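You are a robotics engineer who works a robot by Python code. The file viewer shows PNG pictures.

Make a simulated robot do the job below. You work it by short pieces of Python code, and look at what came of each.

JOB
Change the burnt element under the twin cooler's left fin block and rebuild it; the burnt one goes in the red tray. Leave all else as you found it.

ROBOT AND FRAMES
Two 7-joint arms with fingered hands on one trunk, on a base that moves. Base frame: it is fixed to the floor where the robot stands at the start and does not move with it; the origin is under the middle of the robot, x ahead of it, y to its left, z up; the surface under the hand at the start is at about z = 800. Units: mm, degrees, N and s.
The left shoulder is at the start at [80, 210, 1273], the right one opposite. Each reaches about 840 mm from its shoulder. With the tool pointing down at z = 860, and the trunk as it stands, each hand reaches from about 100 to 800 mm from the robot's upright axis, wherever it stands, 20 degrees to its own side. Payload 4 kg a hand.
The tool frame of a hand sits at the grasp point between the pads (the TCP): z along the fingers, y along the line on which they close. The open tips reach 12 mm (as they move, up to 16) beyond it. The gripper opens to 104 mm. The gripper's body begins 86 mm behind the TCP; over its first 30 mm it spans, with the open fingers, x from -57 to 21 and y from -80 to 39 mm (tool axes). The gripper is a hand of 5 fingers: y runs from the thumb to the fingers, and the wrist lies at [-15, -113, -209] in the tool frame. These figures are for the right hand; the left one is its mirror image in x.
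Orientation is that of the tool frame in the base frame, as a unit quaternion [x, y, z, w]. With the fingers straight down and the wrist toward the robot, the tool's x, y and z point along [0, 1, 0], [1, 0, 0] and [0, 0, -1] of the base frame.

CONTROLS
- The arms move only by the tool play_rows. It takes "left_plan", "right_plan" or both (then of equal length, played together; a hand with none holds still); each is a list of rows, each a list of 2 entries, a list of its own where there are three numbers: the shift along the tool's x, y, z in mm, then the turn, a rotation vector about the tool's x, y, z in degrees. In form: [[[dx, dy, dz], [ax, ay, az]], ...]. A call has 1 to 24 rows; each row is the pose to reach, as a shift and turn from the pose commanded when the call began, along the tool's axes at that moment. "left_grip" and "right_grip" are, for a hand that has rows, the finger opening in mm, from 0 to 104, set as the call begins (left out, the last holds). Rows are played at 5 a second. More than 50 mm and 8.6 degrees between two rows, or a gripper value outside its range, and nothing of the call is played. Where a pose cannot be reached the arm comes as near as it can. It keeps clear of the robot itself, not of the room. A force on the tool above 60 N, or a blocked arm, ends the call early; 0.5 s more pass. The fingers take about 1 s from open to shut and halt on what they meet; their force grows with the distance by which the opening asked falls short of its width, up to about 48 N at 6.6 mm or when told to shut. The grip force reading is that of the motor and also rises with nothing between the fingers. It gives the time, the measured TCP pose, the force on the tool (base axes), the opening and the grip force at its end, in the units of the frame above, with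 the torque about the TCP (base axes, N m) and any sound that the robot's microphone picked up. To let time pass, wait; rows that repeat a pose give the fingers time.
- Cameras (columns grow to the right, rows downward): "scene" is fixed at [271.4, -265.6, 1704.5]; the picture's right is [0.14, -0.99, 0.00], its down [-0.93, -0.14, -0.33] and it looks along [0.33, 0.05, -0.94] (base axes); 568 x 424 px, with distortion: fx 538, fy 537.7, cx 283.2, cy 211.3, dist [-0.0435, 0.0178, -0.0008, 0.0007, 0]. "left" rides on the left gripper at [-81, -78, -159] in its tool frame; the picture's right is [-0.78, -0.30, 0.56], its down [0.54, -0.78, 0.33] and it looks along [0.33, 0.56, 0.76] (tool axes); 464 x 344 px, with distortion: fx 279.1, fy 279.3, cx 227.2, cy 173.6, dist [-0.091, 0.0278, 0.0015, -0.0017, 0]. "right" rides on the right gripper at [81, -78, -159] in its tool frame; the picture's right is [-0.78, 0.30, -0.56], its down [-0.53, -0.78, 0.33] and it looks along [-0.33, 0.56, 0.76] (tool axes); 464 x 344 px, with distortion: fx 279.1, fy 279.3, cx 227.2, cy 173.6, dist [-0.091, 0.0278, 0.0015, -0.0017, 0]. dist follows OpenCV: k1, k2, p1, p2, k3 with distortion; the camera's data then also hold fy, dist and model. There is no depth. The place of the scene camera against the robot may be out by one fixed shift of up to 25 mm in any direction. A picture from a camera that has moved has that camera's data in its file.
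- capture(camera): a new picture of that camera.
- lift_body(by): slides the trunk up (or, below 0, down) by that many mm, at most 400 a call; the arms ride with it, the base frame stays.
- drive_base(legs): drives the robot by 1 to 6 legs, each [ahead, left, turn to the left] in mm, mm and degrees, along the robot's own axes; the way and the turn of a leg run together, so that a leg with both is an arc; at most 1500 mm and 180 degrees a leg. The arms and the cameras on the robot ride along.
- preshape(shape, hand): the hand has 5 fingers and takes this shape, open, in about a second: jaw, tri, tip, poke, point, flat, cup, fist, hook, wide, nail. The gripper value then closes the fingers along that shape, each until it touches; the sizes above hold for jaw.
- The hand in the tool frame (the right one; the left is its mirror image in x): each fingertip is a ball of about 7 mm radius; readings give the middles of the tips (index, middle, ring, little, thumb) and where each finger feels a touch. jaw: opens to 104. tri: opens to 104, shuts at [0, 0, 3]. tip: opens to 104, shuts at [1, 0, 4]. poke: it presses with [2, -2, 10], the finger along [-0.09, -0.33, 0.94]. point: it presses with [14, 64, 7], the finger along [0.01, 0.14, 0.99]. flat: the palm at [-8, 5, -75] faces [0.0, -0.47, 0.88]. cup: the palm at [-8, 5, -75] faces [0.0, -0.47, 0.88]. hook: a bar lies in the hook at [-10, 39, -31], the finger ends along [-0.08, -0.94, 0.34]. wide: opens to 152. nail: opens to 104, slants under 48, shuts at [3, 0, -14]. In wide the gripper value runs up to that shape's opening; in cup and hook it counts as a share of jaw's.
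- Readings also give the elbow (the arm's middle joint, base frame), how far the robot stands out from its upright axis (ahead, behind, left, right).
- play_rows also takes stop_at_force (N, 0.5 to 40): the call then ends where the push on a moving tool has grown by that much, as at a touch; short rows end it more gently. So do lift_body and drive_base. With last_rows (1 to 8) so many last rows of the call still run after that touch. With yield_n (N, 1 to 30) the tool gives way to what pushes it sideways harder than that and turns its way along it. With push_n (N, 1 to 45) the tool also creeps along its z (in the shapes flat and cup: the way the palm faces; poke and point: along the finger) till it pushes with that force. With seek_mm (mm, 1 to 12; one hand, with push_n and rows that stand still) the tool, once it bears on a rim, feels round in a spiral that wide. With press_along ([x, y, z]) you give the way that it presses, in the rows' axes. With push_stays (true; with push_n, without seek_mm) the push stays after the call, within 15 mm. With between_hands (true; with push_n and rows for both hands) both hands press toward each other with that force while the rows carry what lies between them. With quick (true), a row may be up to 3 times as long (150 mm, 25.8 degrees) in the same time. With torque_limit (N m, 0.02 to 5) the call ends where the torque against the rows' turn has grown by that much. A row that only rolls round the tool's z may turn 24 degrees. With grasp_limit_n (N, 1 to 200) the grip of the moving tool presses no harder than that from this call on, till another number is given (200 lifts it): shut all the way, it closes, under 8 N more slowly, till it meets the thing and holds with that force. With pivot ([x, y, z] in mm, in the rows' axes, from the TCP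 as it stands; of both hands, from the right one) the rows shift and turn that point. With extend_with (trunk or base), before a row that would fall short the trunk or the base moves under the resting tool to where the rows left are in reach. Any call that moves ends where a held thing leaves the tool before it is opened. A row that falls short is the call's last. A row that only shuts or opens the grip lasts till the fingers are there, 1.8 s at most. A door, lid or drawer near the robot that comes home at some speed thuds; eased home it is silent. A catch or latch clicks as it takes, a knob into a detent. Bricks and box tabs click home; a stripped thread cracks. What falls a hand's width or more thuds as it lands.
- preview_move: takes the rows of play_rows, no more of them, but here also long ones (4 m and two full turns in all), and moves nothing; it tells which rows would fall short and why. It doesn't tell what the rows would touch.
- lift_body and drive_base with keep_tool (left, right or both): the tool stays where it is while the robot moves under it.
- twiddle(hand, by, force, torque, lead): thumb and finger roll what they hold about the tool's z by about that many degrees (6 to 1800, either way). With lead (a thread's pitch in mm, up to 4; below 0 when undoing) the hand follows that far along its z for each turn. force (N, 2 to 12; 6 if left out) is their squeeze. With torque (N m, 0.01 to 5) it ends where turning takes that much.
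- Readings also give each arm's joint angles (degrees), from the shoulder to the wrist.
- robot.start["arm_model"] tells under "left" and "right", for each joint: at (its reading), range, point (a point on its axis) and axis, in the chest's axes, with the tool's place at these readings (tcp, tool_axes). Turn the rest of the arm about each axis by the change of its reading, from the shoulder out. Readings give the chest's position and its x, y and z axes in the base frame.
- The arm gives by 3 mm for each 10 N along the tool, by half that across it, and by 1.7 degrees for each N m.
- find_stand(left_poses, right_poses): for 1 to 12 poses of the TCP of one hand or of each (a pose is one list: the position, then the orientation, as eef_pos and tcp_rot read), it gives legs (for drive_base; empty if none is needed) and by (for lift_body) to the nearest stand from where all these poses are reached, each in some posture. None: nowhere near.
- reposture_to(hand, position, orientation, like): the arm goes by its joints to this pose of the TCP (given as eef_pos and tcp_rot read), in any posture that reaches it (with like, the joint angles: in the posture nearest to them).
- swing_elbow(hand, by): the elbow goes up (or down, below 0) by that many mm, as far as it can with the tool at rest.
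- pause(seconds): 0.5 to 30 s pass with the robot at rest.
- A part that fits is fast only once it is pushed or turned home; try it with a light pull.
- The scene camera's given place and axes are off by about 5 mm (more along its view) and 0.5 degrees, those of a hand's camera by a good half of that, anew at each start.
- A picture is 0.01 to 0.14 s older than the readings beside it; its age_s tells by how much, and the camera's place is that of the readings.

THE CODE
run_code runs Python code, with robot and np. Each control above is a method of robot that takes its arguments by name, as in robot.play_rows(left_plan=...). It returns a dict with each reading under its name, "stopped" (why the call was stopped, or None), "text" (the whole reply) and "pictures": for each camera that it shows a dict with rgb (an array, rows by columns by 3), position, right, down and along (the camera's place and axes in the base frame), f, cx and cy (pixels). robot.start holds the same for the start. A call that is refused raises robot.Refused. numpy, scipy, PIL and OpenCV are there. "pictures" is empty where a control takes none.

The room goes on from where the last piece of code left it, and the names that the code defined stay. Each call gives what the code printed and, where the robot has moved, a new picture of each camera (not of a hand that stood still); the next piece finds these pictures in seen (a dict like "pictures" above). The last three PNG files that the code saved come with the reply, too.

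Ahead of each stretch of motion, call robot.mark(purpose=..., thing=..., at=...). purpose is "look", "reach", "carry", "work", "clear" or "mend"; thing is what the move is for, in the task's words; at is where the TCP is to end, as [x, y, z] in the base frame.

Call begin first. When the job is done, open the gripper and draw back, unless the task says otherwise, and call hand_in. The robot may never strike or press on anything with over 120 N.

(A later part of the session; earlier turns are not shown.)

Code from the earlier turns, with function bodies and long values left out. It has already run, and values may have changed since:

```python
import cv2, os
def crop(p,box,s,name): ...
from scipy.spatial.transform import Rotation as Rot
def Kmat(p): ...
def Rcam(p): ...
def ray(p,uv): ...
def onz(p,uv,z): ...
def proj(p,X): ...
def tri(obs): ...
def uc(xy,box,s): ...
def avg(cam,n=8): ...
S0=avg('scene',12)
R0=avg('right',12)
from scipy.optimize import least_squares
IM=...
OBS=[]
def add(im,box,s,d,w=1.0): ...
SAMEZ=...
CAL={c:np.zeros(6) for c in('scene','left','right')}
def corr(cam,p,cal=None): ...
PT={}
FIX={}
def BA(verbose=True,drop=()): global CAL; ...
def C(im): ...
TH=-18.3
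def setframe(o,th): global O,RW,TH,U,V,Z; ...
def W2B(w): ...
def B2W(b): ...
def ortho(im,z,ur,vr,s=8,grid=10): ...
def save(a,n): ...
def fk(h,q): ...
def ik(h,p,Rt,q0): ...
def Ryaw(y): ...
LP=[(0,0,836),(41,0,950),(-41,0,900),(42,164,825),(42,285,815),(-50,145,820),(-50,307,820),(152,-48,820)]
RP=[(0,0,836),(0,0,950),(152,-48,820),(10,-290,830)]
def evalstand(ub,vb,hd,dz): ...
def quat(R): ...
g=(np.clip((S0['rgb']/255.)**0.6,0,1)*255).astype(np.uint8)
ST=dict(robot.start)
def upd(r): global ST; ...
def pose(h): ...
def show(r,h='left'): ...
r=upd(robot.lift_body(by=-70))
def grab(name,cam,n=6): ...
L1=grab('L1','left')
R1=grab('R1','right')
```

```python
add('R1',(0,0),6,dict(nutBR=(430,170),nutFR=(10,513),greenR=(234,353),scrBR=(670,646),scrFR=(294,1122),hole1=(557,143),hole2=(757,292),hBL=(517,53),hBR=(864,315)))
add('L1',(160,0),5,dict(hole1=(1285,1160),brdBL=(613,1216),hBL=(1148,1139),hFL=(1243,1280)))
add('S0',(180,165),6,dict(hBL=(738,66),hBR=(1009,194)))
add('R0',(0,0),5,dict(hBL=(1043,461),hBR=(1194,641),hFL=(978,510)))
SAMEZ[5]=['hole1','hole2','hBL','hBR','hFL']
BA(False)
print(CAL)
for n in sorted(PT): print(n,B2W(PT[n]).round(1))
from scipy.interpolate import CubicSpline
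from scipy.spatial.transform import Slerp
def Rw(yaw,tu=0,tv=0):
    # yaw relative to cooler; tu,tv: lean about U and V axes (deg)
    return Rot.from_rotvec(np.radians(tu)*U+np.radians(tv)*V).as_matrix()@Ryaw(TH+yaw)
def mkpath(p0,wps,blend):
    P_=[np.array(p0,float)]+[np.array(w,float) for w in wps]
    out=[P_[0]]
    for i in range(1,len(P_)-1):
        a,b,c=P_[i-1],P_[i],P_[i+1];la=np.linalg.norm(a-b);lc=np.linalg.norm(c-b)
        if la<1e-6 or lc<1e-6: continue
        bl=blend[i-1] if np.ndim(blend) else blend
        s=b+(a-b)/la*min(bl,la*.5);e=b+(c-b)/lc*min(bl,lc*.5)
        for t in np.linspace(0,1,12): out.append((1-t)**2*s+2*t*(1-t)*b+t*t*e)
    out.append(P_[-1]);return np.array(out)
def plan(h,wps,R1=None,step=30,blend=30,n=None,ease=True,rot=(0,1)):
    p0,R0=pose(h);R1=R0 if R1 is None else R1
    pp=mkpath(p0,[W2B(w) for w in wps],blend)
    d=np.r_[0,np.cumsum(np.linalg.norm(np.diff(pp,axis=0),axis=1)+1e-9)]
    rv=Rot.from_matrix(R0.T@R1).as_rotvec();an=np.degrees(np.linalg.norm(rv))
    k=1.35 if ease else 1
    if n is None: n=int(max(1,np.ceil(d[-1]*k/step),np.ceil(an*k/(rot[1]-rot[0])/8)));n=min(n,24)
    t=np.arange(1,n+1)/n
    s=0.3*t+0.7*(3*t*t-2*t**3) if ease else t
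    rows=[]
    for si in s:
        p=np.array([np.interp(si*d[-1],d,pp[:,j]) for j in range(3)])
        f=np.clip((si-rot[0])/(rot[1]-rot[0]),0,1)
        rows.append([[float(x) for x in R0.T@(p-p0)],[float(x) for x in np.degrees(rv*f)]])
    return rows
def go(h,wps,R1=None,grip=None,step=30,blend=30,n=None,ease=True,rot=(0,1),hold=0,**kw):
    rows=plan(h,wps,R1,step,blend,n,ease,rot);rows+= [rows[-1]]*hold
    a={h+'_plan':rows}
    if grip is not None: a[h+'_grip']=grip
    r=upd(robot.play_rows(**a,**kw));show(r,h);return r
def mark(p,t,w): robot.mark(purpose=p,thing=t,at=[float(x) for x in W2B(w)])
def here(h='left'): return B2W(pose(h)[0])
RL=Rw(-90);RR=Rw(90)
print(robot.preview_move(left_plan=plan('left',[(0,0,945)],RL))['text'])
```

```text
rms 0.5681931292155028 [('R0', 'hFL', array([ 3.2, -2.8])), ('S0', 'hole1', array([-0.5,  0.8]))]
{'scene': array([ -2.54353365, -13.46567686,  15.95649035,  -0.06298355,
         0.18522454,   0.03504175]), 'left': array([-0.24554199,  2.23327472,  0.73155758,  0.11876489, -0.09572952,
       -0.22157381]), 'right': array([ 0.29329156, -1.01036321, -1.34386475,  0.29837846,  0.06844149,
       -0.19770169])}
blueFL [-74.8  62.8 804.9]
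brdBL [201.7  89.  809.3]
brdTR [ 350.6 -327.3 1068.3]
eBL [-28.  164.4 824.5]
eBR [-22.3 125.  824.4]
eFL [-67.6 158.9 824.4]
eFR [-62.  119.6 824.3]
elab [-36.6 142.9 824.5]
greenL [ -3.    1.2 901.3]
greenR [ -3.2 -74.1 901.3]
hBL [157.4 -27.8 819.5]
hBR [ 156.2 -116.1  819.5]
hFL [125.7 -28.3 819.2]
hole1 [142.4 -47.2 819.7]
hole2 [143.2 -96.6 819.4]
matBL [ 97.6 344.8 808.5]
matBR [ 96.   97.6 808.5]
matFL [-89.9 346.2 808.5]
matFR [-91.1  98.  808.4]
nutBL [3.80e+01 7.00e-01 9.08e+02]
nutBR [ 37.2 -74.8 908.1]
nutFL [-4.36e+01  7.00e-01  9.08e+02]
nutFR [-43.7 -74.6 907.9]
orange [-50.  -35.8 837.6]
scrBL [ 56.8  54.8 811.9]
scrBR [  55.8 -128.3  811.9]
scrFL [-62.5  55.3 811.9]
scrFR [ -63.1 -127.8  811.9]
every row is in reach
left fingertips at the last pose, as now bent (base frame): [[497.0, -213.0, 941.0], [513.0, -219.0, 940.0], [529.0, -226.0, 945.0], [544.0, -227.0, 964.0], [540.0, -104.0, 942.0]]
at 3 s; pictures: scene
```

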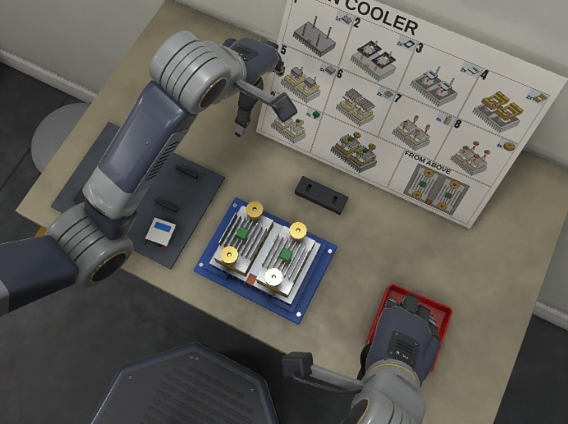

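```python
OBS[:]=[o for o in OBS if not(o[0]=='R0' and o[1]=='hFL')]
mark('reach','green probe of the left fin block',(-2,1,945))
r=upd(robot.preshape(shape='tip',hand='left'));print(ST['left_fingertips'])
r=go('left',[(20,15,975),(-2,1,945)],RL,grip=34,step=35)
print(ST['left_fingertips'],ST['left_joint angles'],B2W(ST['left_elbow']))
L2=grab('L2','left');crop(L2,(130,90,464,344),4,'a.png')
```

```text
[[-0.5, 57.8, 1.7], [9.1, -3.2, -45.3], [24.3, -6.9, -52.9], [37.3, -9.3, -55.8], [-0.3, -58.9, 1.5]]
left W [-3.600e+00  1.000e-01  9.438e+02] yaw -89.8 tilt [-0.1 -0. ] F(w) [-0.  -0.3 -0.1] T [-0.02 -0.03  0.01] gap 31.2 gf 0.1 stop None t 8.4
   | left joints allow a turn about the tool's z of: [150.0, -260.0]
[[0.2, 24.4, 4.6], [9.0, -4.1, -47.2], [25.1, -6.5, -54.4], [36.3, -7.7, -62.3], [0.0, -24.4, 2.6]] [-8.9, 33.1, -9.2, 98.8, 43.8, -111.3, -48.6] [-186.0227538   191.78566321  942.4       ]
at 8 s; pictures: scene, left, a.png
```

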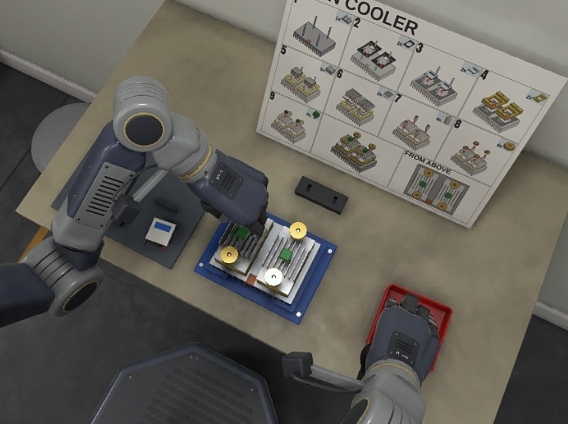

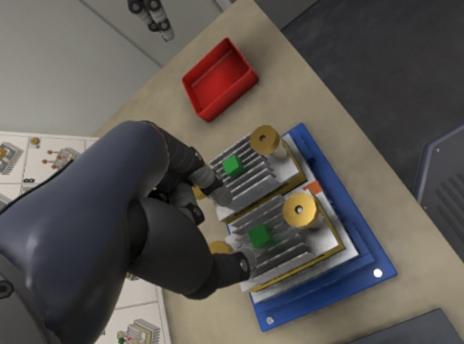

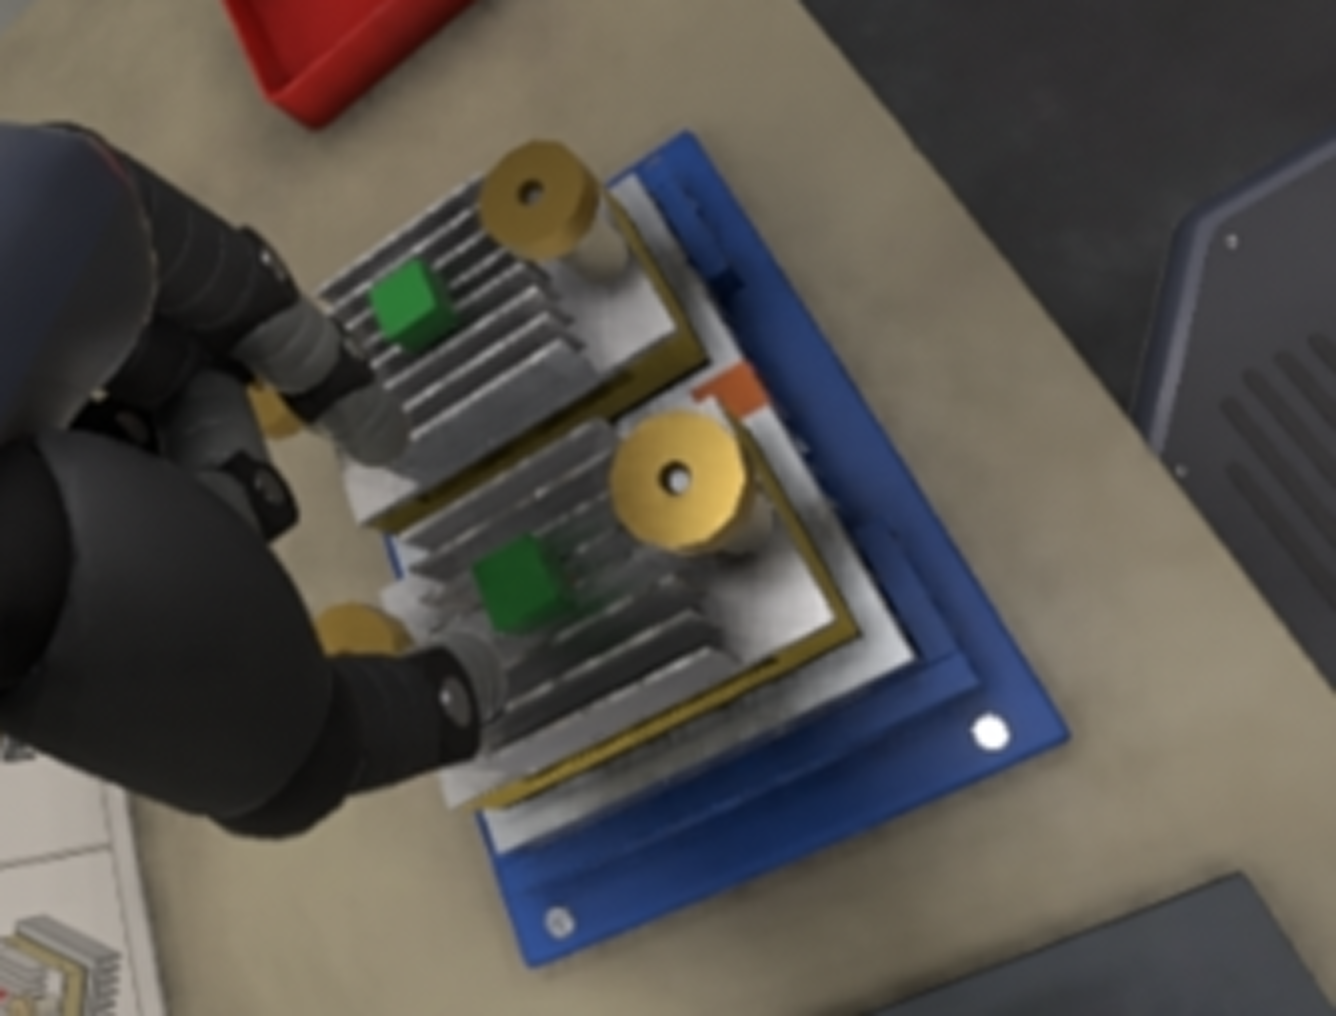

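```python
np.set_printoptions(suppress=True,linewidth=200)
add('L2',(130,90),4,dict(greenL=(512,580),greenR=(405,298),nutFL=(676,479),nutFR=(531,191),scrFL=(990,732),scrBL=(559,921),matFR=(1241,873)))
BA(False)
print(CAL)
for n in sorted(PT): print(n,B2W(PT[n]).round(1))
def overlay(im,box,s,name,polys=(),balls=(),gamma=1.0):
    p=C(im) if isinstance(im,str) else im
    x0,y0,x1,y1=box
    g=(np.clip((p['rgb']/255.)**gamma,0,1)*255).astype(np.uint8)
    o=cv2.resize(np.ascontiguousarray(g[y0:y1,x0:x1]),None,fx=s,fy=s,interpolation=cv2.INTER_CUBIC)
    f=lambda X:((proj(p,X)-[x0,y0]+.5)*s-.5)
    for pl in polys:
        q=f(W2B(np.array(pl,float)));cv2.polylines(o,[np.round(q*16).astype(np.int32)],len(pl)>2,(255,0,0),1,cv2.LINE_AA,4)
    for c,rad in balls:
        d=c-p['position'];d/=np.linalg.norm(d);a=np.cross(d,Z);a/=np.linalg.norm(a);b=np.cross(d,a)
        q=f(np.array([c+rad*(a*np.cos(t)+b*np.sin(t)) for t in np.linspace(0,6.283,30)]));cv2.polylines(o,[np.round(q*16).astype(np.int32)],True,(0,255,255),1,cv2.LINE_AA,4)
    if name: save(o,name)
    return o
def tips(h='left',idx=(0,4)):
    p,R=pose(h);return [(p+R@np.array(ST[h+'_fingertips'][i]),7.0) for i in idx]
def rect(u,v,z,du,dv,a=0):
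    c,s=np.cos(np.radians(a)),np.sin(np.radians(a))
    return [(u+c*x-s*y,v+s*x+c*y,z) for x,y in((du/2,dv/2),(du/2,-dv/2),(-du/2,-dv/2),(-du/2,dv/2))]
def circ(u,v,z,d): return [(u+d/2*np.cos(t),v+d/2*np.sin(t),z) for t in np.linspace(0,6.283,30)]
g=B2W(PT['greenL']);n_=B2W(PT['nutFL'])
overlay('L2',(170,140,370,320),7,'a.png',[rect(*g,16,16),rect(g[0],g[1],g[2]-10,16,16),circ(*n_,26),circ(n_[0],n_[1],n_[2]-8,26),circ(*B2W(PT['nutBL']),26)],tips(),0.7)
```

```text
rms 0.30761654805997385 []
{'scene': array([ -0.80952727, -13.3682842 ,  16.56007725,  -0.10104277,   0.11592013,  -0.2393163 ]), 'left': array([ 0.59448162, -0.58695204,  0.72394256,  0.01639253, -0.19612762, -0.32454422]), 'right': array([ 0.8341058 , -0.53900923,  0.17794112,  0.36782047, -0.06867663, -0.48507086])}
blueFL [-72.5  61.3 804.7]
brdBL [204.   86.2 809.5]
brdTR [ 350.7 -331.  1068. ]
eBL [-25.3 162.5 824.5]
eBR [-19.8 123.1 824.4]
eFL [-64.9 157.2 824.5]
eFR [-59.5 117.8 824.3]
elab [-33.9 141.1 824.5]
greenL [ -0.9  -1.  901.1]
greenR [ -1.9 -76.  901. ]
hBL [159.1 -30.5 819.7]
hBR [ 157.2 -118.8  819.8]
hFL [127.8 -30.9 819.7]
hole1 [144.1 -49.8 819.9]
hole2 [144.3 -99.3 819.6]
matBL [101.1 342.6 808.5]
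matBR [ 98.6  95.3 808.5]
matFL [-86.2 344.6 808.5]
matFR [-88.7  96.5 808.5]
nutBL [ 40.5  -1.2 906.8]
nutBR [ 39.2 -76.7 906.9]
nutFL [-41.3  -0.4 906.7]
nutFR [-42.  -76.1 906.7]
orange [-48.2 -37.3 837. ]
scrBL [ 59.2  52.5 811.6]
scrBR [  57.1 -130.4  811.5]
scrFL [-59.9  53.4 811.6]
scrFR [ -61.8 -129.3  811.6]
at 8 s; pictures: a.png
```

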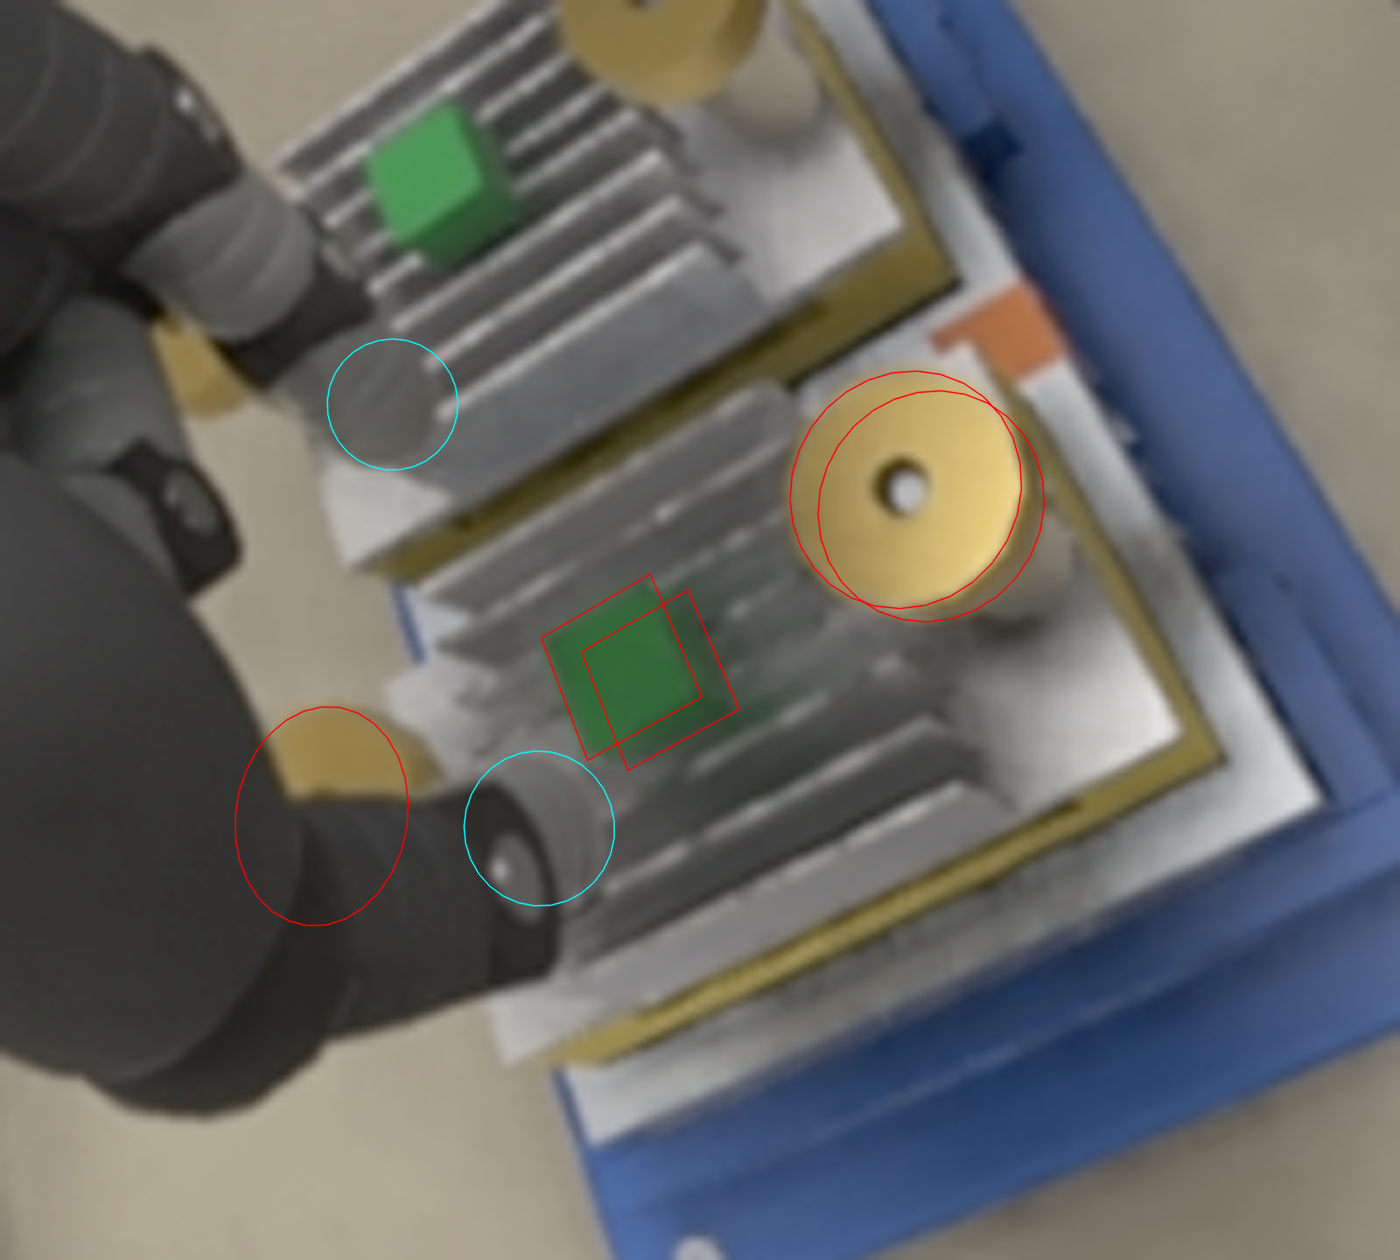

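```python
def tipsof(st,h,idx=(0,1,2,4)):
    p=np.array(st[h+'_eef_pos']);R=Rot.from_quat(st[h+'_tcp_rot']).as_matrix();return [(p+R@np.array(st[h+'_fingertips'][i]),7.0) for i in idx]
a=overlay('L0',(165,135,235,195),10,None,[],tipsof(robot.start,'left'),0.7)
b=overlay('L0',(225,280,295,340),10,None,[],tipsof(robot.start,'left'),0.7)
c=overlay('R0',(220,132,290,192),10,None,[],tipsof(robot.start,'right'),0.7)
d=overlay('R0',(160,280,230,340),10,None,[],tipsof(robot.start,'right'),0.7)
save(np.vstack([np.hstack([a,b]),np.hstack([c,d])]),'a.png')
```

```text
at 8 s; pictures: a.png
```

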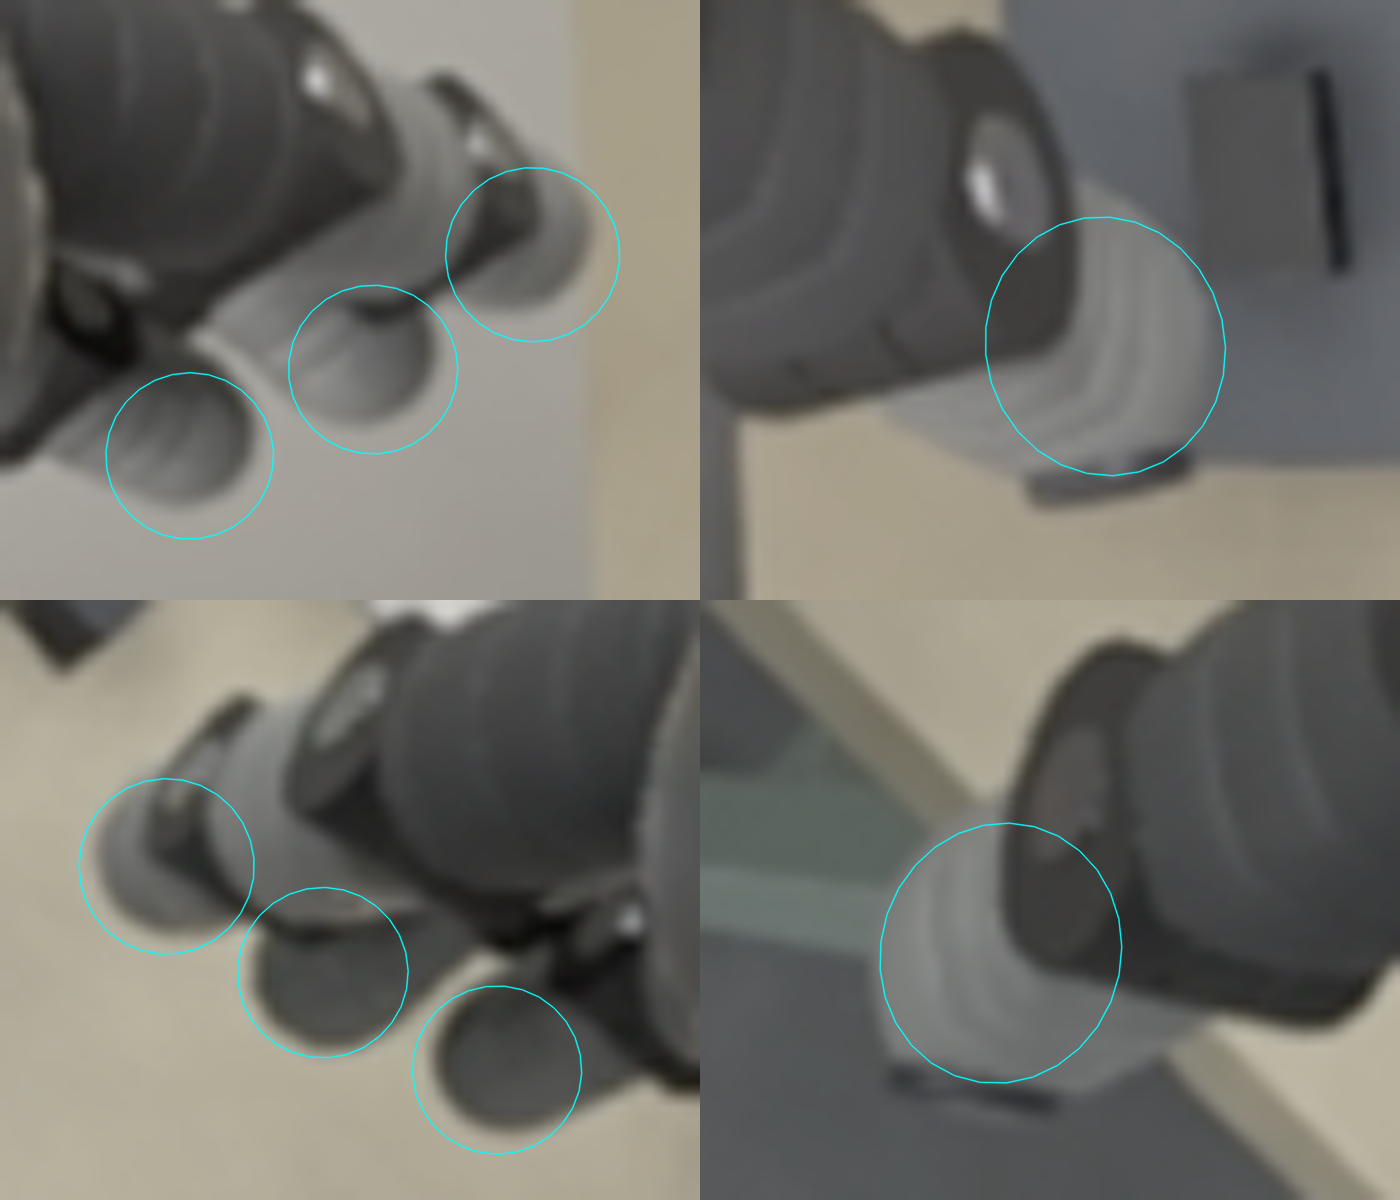

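```python
KN=[]  # (image, known base point, pixel, sigma px)
tl=tipsof(robot.start,'left');tr=tipsof(robot.start,'right')
for t,q in zip(tl[:3],[(510,231),(357,349),(177,431)]): KN.append(('L0',t[0],np.array(uc(q,(165,135),10)),1.5))
for t,q in zip(tr[:3],[(176,255),(330,370),(510,458)]): KN.append(('R0',t[0],np.array(uc(q,(220,132),10)),1.5))
KN.append(('L2',tips()[0][0],np.array(uc((377,398),(170,140),7)),1.0))
DP={}
def C(im):
    c=IM[im][0];return corr(c,IM[im][1],{c:CAL[c]+DP.get(im,np.zeros(6))})
def BA(pr=()):
    global CAL
    names=sorted({o[1] for o in OBS})
    for n in names:
        if n not in PT:
            ob=[(C(o[0]),o[2]) for o in OBS if o[1]==n]
            PT[n]=tri(ob)[0] if len(ob)>1 else onz(ob[0][0],ob[0][1],810)
    cams=['scene','left','right']; ims=sorted({o[0] for o in OBS}); hims=[i for i in ims if IM[i][0]!='scene']
    ix={n:i for i,n in enumerate(names)};N0=18+6*len(hims)
    byim={im:[o for o in OBS if o[0]==im] for im in ims}
    def res(x,ret=False):
        cal={c:x[6*i:6*i+6] for i,c in enumerate(cams)}; X=x[N0:].reshape(-1,3); r=[];rep=[]
        dp={im:x[18+6*i:24+6*i] for i,im in enumerate(hims)}
        for im in ims:
            ob=byim[im];c=IM[im][0]
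            q=corr(c,IM[im][1],{c:cal[c]+dp.get(im,0)})
            e=proj(q,X[[ix[o[1]] for o in ob]])-np.array([o[2] for o in ob])
            r.append((e*np.array([o[3] for o in ob])[:,None]/0.3).ravel()); rep+= [(im,o[1],ee) for o,ee in zip(ob,e)]
        for im,Xk,uv,sg in KN: r.append((proj(corr(IM[im][0],IM[im][1],cal),Xk)[0]-uv)/sg)
        r.append(cal['scene']/np.array([14,14,14,.4,.4,.4]))
        for c in cams[1:]: r.append(cal[c]/np.array([2,2,3,.3,.3,.3]))
        for im in hims: r.append(dp[im]/np.array([.4,.4,.4,.07,.07,.07]))
        for g in SAMEZ:
            z=X[[ix[n] for n in g if n in ix],2]; r.append((z-z.mean())/0.2)
        for (n,a),(v,s) in FIX.items(): r.append([(X[ix[n],a]-v)/s])
        return rep if ret else np.concatenate(r)
    x0=np.concatenate([CAL[c] for c in cams]+[DP.get(i,np.zeros(6)) for i in hims]+[PT[n] for n in names])
    sol=least_squares(res,x0,loss='soft_l1',f_scale=2,max_nfev=25)
    x=sol.x; CAL={c:x[6*i:6*i+6] for i,c in enumerate(cams)}
    for i,im in enumerate(hims): DP[im]=x[18+6*i:24+6*i]
    sd=np.sqrt(np.diag(np.linalg.pinv(sol.jac.T@sol.jac)))
    for n in names: PT[n]=x[N0+3*ix[n]:N0+3+3*ix[n]]
    for c in cams: print(c,CAL[c].round(2))
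    for n in (pr or names): print(n,B2W(PT[n]).round(1),sd[N0+3*ix[n]:N0+3+3*ix[n]].round(1))
    rep=res(x,True); print('rms',np.sqrt(np.mean([e@e for _,_,e in rep])),[(a,b,e.round(1)) for a,b,e in rep if np.linalg.norm(e)>0.8])
BA()
for k,obs in {'finR top front outer':[('R1',uc((289,651),(0,0),6)),('S1',None)],}.items(): pass
a=ortho('R1',890,(-50,50),(-115,-35),7);b=ortho('L2',890,(-50,50),(-115,-35),7);save(np.hstack([a,b]),'a.png')
```

```text
scene [ -2.82 -13.58  16.47  -0.05  -0.03  -0.01]
left [ 2.29  0.08  2.63  0.12 -0.08 -0.19]
right [-0.32  0.05  1.25  0.37 -0.18 -0.27]
blueFL [-72.8  61.  801.3] [1.  0.8 2.6]
brdBL [204.7  87.  805.8] [1.1 0.7 1.8]
brdTR [ 353.3 -330.5 1066.7] [2.  1.6 1.6]
eBL [-25.7 162.6 821.1] [0.6 0.6 1.5]
eBR [-20.1 123.1 821. ] [0.6 0.5 1.5]
eFL [-65.4 157.1 821. ] [0.6 0.6 1.5]
eFR [-59.9 117.7 820.9] [0.5 0.5 1.5]
elab [-34.3 141.1 821.1] [0.6 0.6 1.5]
greenL [ -0.9  -1.  898.4] [0.6 0.5 1.1]
greenR [ -1.5 -76.2 898.3] [0.6 0.6 1.1]
hBL [160.2 -30.3 816.4] [0.8 0.6 1.5]
hBR [ 158.7 -119.   816.5] [1.  0.8 1.5]
hFL [128.7 -30.5 816.5] [0.8 0.6 1.5]
hole1 [145.2 -49.7 816.5] [0.8 0.6 1.5]
hole2 [145.6 -99.4 816.4] [1.  0.8 1.5]
matBL [100.4 343.2 805.1] [1.1 1.1 1.6]
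matBR [ 98.6  95.6 805.1] [0.8 0.6 1.6]
matFL [-87.5 344.6 805.1] [1.  1.2 1.6]
matFR [-89.1  96.3 805.1] [0.5 0.5 1.6]
nutBL [ 40.6  -1.  904.1] [0.7 0.6 1.1]
nutBR [ 39.8 -76.7 904.2] [0.7 0.6 1.1]
nutFL [-41.4  -0.5 904.1] [0.5 0.5 1.1]
nutFR [-41.8 -76.3 904.1] [0.5 0.6 1.1]
orange [-48.  -37.7 833.9] [0.9 0.6 2.2]
scrBL [ 59.2  52.6 808.5] [0.7 0.5 1.4]
scrBR [  58.1 -130.9  808.4] [0.8 0.7 1.4]
scrFL [-60.1  53.2 808.5] [0.5 0.5 1.4]
scrFR [ -61.4 -130.1  808.5] [0.6 0.7 1.4]
rms 0.27593569654792227 [('S0', 'hole1', array([-0.4,  0.7]))]
at 8 s; pictures: a.png
```

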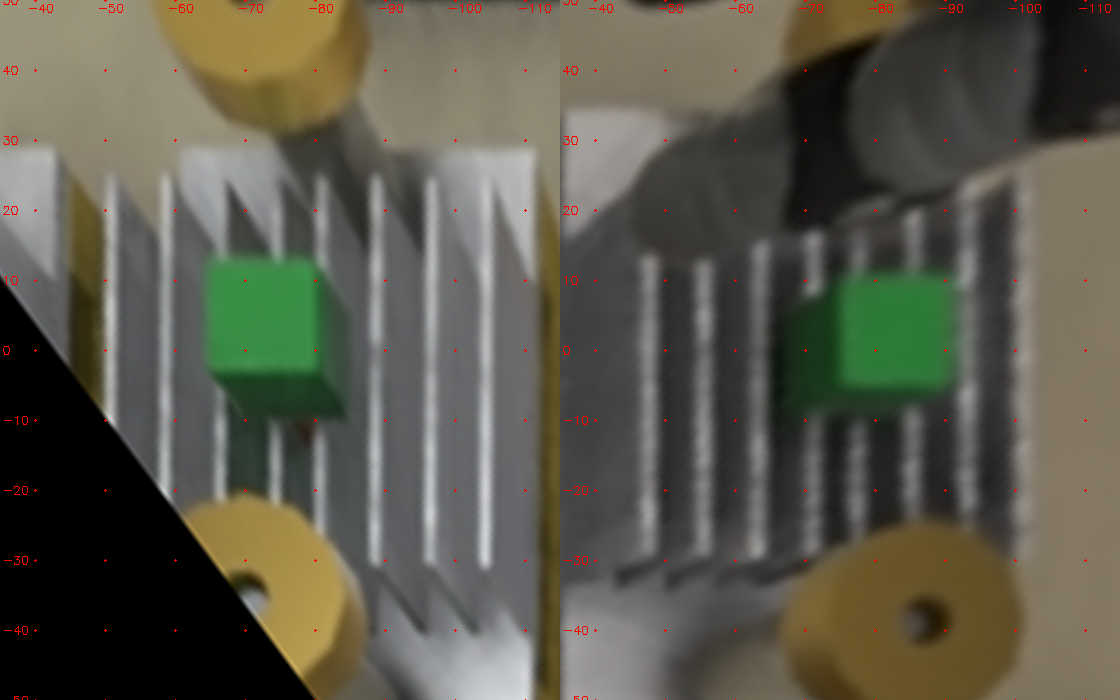

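```python
setframe((PT['nutFL']+PT['nutBL'])/2,-18.65);RL=Rw(-90);RR=Rw(90)
print({n:B2W(PT[n]).round(1) for n in('greenL','nutFL','nutBL','hole1')})
mark('reach','green probe of the left fin block',(-0.4,-0.1,899))
r=go('left',[(-0.4,-0.1,925),(-0.4,-0.1,908)],RL,grip=28,step=14)
r=go('left',[(-0.4,-0.1,899)],RL,step=4,ease=False,stop_at_force=2.5)
print(ST['left_fingertips'],ST['left_joint angles'],B2W(ST['left_elbow']))
L3=grab('L3','left');g=B2W(PT['greenL'])
overlay('L3',(170,140,370,320),7,'a.png',[rect(*g,16,16),rect(g[0],g[1],g[2]-12,16,16),circ(*B2W(PT['nutFL']),26)],tips(),0.6)
```

```text
{'greenL': array([ -0.5,  -0.2, 898.4]), 'nutFL': array([-41. ,   0. , 904.1]), 'nutBL': array([ 41. ,  -0. , 904.1]), 'hole1': array([145.9, -48. , 816.5])}
left W [  1.6   1.2 906.7] yaw -90.0 tilt [-0.3 -0.2] F(w) [-0.2  0.3  0.3] T [0.03 0.02 0.03] gap 26.3 gf 0.1 stop None t 9.6
   | left joints allow a turn about the tool's z of: [150.0, -120.0]
left W [ -1.9  -0.4 901. ] yaw -90.3 tilt [0.3 0.2] F(w) [ 0.4 -0.2 -1.1] T [-0.01 -0.04 -0.01] gap 26.3 gf 0.0 stop None t 10.5
   | left joints allow a turn about the tool's z of: [150.0, -260.0]
[[-2.0, 20.7, 3.6], [9.0, -4.1, -47.2], [24.0, -6.8, -55.0], [36.3, -7.7, -62.3], [-0.6, -22.0, 2.7]] [-8.1, 27.9, -10.6, 96.2, 41.6, -105.5, -54.7] [-213.90794275  197.66896708  930.3       ]
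at 11 s; pictures: scene, left, a.png
```

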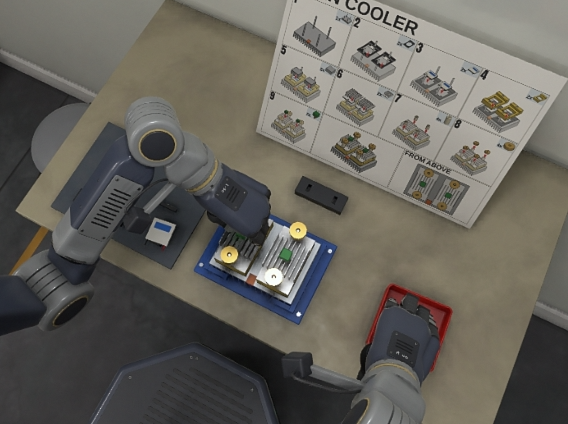

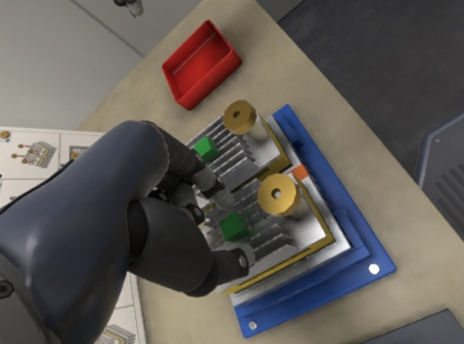

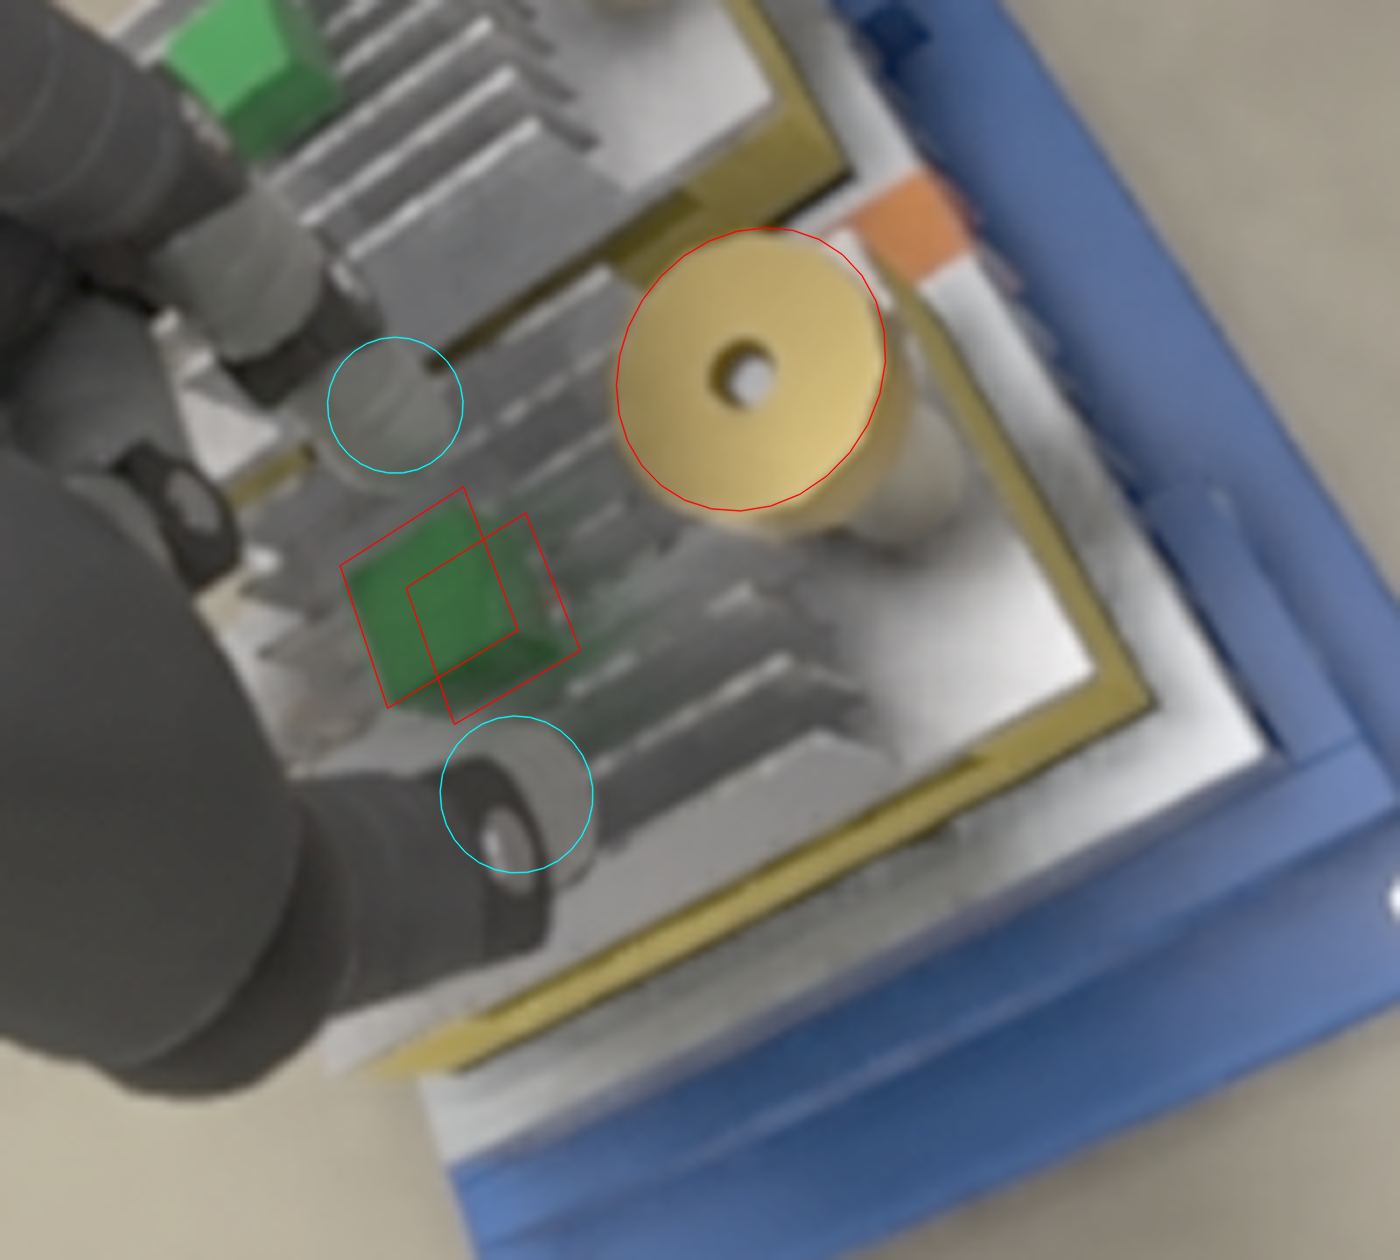

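```python
for i in range(3):
    r=robot.capture(camera='left');print({k:v for k,v in r.items() if k not in('pictures','text')});print(r['pictures']['left']['position'])
print(r['text'])
print(ST['left_eef_pos'],ST['left_tcp_rot'],ST['chest position'],ST['robot x, y, heading'])
print(robot.preview_move(left_plan=[[[0,0,0],[0,0,0]]])['text'])
```

```text
{'stopped': None, 'taken': ''}
[ 469.9  -62.5 1059.6]
{'stopped': None, 'taken': ''}
[ 469.9  -62.5 1059.6]
{'stopped': None, 'taken': ''}
[ 469.9  -62.5 1059.6]
taken
[519.3, -162.0, 901.0] [0.986, -0.165, 0.003, -0.001] [132.7, -29.7, 1203.2] [131.9, -27.7, -18.1]
every row is in reach
left fingertips at the last pose, as now bent (base frame): [[512.0, -182.0, 896.0], [529.0, -161.0, 947.0], [544.0, -163.0, 955.0], [555.0, -166.0, 963.0], [526.0, -141.0, 897.0]]
at 11 s; pictures: scene
```

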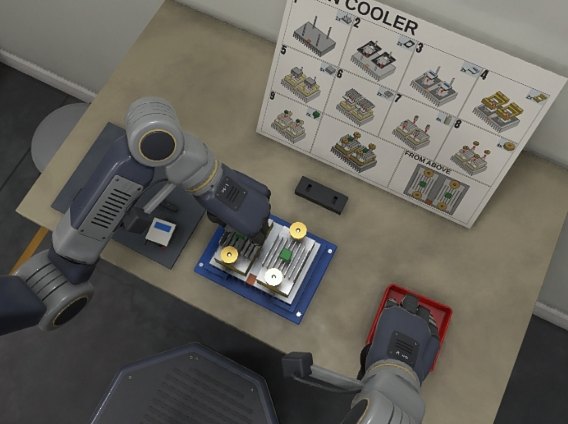

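```python
import re,time,ast
def pv(h,rows):
    r=robot.preview_move(**{h+'_plan':rows});m=re.search(r'base frame\): (\[\[.*?\]\])',r['text']);return np.array(ast.literal_eval(m.group(1)))
def pvmean(h,rv,n=5):
    R=pose(h)[1];acc=[]
    for k in range(n):
        d=np.ones(3)*((k+.5)/n-.5)
        acc.append(pv(h,[[[float(x) for x in R.T@d],list(rv)]])-d)
    return np.mean(acc,0)
t0=time.time()
A0=pvmean('left',(0,0,0));A1=pvmean('left',(0,0,180));print(time.time()-t0)
print(B2W(A0).round(2));print(B2W(A1).round(2));print(B2W((A0+A1)/2).round(2))
```

```text
5.072253942489624
[[ -2.95 -21.48 896.2 ]
 [  6.76   3.54 947.4 ]
 [ 21.61   6.44 955.4 ]
 [ 33.56   7.31 962.6 ]
 [ -1.85  21.53 897.2 ]]
[[ -0.71  20.65 896.2 ]
 [-11.24  -4.43 947.2 ]
 [-26.47  -7.46 955.  ]
 [-38.42  -8.33 962.  ]
 [ -2.   -22.42 897.2 ]]
[[ -1.83  -0.41 896.2 ]
 [ -2.24  -0.45 947.3 ]
 [ -2.43  -0.51 955.2 ]
 [ -2.43  -0.51 962.3 ]
 [ -1.92  -0.44 897.2 ]]
at 11 s; pictures: scene
```

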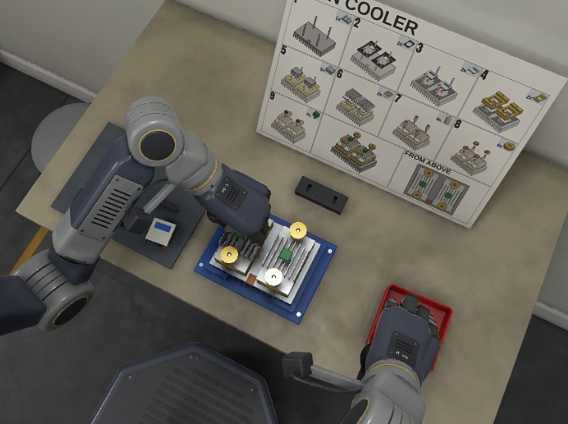

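```python
CMD={h:pose(h) for h in('left','right')}
CMD['left']=(W2B([-1.9,-0.43,900.7]),pose('left')[1])
_pose=pose
def plan(h,wps,R1=None,step=30,blend=30,n=None,ease=True,rot=(0,1)):
    p0,R0=CMD[h];R1=R0 if R1 is None else R1
    pp=mkpath(p0,[W2B(w) for w in wps],blend)
    d=np.r_[0,np.cumsum(np.linalg.norm(np.diff(pp,axis=0),axis=1)+1e-9)]
    rv=Rot.from_matrix(R0.T@R1).as_rotvec();an=np.degrees(np.linalg.norm(rv))
    k=1.35 if ease else 1
    if n is None: n=int(max(1,np.ceil(d[-1]*k/step),np.ceil(an*k/(rot[1]-rot[0])/8)));n=min(n,24)
    t=np.arange(1,n+1)/n
    s=0.3*t+0.7*(3*t*t-2*t**3) if ease else t
    rows=[]
    for si in s:
        p=np.array([np.interp(si*d[-1],d,pp[:,j]) for j in range(3)])
        f=np.clip((si-rot[0])/(rot[1]-rot[0]),0,1)
        rows.append([[float(x) for x in R0.T@(p-p0)],[float(x) for x in np.degrees(rv*f)]])
    return rows
def after(h,rows,r,free):
    p0,R0=CMD[h]
    if free: CMD[h]=(p0+R0@np.array(rows[-1][0]),R0@Rot.from_rotvec(np.radians(rows[-1][1])).as_matrix())
    else: CMD[h]=pose(h)
    pm,Rm=pose(h)
    print('   meas-cmd',(RW@(pm-CMD[h][0])).round(2),(RW@np.degrees(Rot.from_matrix(Rm@CMD[h][1].T).as_rotvec())).round(2),'cmd',B2W(CMD[h][0]).round(1))
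LOG=[]
def go(h,wps,R1=None,grip=None,step=30,blend=30,n=None,ease=True,rot=(0,1),hold=0,**kw):
    rows=plan(h,wps,R1,step,blend,n,ease,rot);rows+= [rows[-1]]*hold
    a={h+'_plan':rows}
    if grip is not None: a[h+'_grip']=grip
    r=upd(robot.play_rows(**a,**kw));show(r,h);LOG.append(r['text'])
    after(h,rows,r,r['stopped'] is None and not any(k in kw for k in('push_n','yield_n')));return r
def cw(h='left'): return B2W(CMD[h][0])
r=go('left',[(0,-0.2,899.3)],RL,grip=0,n=1,hold=3,grasp_limit_n=15)
print(r['text'])
L4=grab('L4','left')
overlay('L4',(170,140,370,320),7,'a.png',[rect(*g,16,16),rect(g[0],g[1],g[2]-12,16,16),circ(*B2W(PT['nutFL']),26)],tips(),0.6)
```

```text
left W [  0.5   1.1 898.6] yaw -89.9 tilt [0.2 0.3] F(w) [-0.4 -0.9 -0.9] T [-0.03  0.04  0.03] gap 7.1 gf 15.0 stop None t 11.8
   | left_touch: [[-1.0, 7.7, 3.6], -, -, -, [-0.6, -8.2, 1.9]]
   | left joints allow a turn about the tool's z of: [150.0, -260.0]
   meas-cmd [ 0.51  1.31 -0.7 ] [ 0.26 -0.19  0.12] cmd [ -0.   -0.2 899.3]
time_s: 11.8
left_eef_pos: [522.1, -161.3, 898.6]
left_tcp_rot: [0.987, -0.161, 0.002, -0.002]
left_wrist_force: [-0.7, -0.7, -0.9]
left_mean force: [-0.18, -0.8, 0.57]
left_ft_torque: [-0.02, 0.05, 0.03]
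left_finger_gap: 7.1
left_grasp_force: 15.0
left_shape: tip
left_fingertips: [[-0.6, 8.2, 3.6], [9.0, -4.5, -48.5], [25.2, -6.3, -58.5], [35.6, -7.7, -64.0], [-0.7, -10.3, 1.6]]
left_touch: [[-1.0, 7.7, 3.6], -, -, -, [-0.6, -8.2, 1.9]]
left_joint angles: [-8.0, 27.9, -10.5, 95.8, 41.4, -105.1, -54.7]
left_elbow: [387.8, 95.9, 927.1]
right_eef_pos: [377.0, -379.4, 955.1]
right_tcp_rot: [0.811, 0.585, 0.001, -0.001]
right_wrist_force: [0.5, 0.8, -0.1]
right_mean force: [-0.02, -0.35, 0.25]
right_ft_torque: [0.01, 0.0, -0.02]
right_finger_gap: 103.7
right_grasp_force: 0.1
right_shape: jaw
right_fingertips: [[5.7, 58.2, 3.0], [-11.0, 58.9, 3.4], [-27.7, 58.4, 0.0], [-43.1, 56.8, -18.8], [0.2, -59.1, 1.8]]
right_joint angles: [4.0, 6.5, 17.9, 140.6, 12.1, -111.6, -14.3]
right_elbow: [156.4, -253.9, 901.4]
left joints allow a turn about the tool's z of: [150.0, -260.0]
trunk travel left (down, up): [-578.0, 262.0]
robot x, y, heading: [131.9, -27.7, -18.1]
stands out: [478.0, 270.0, 282.0, 317.0]
chest position: [132.7, -30.2, 1203.2]
chest axes: [[0.9495, -0.3138, -0.0019], [0.3138, 0.9495, 0.0008], [0.0016, -0.0013, 1.0]]
at 12 s; pictures: scene, left, a.png
```

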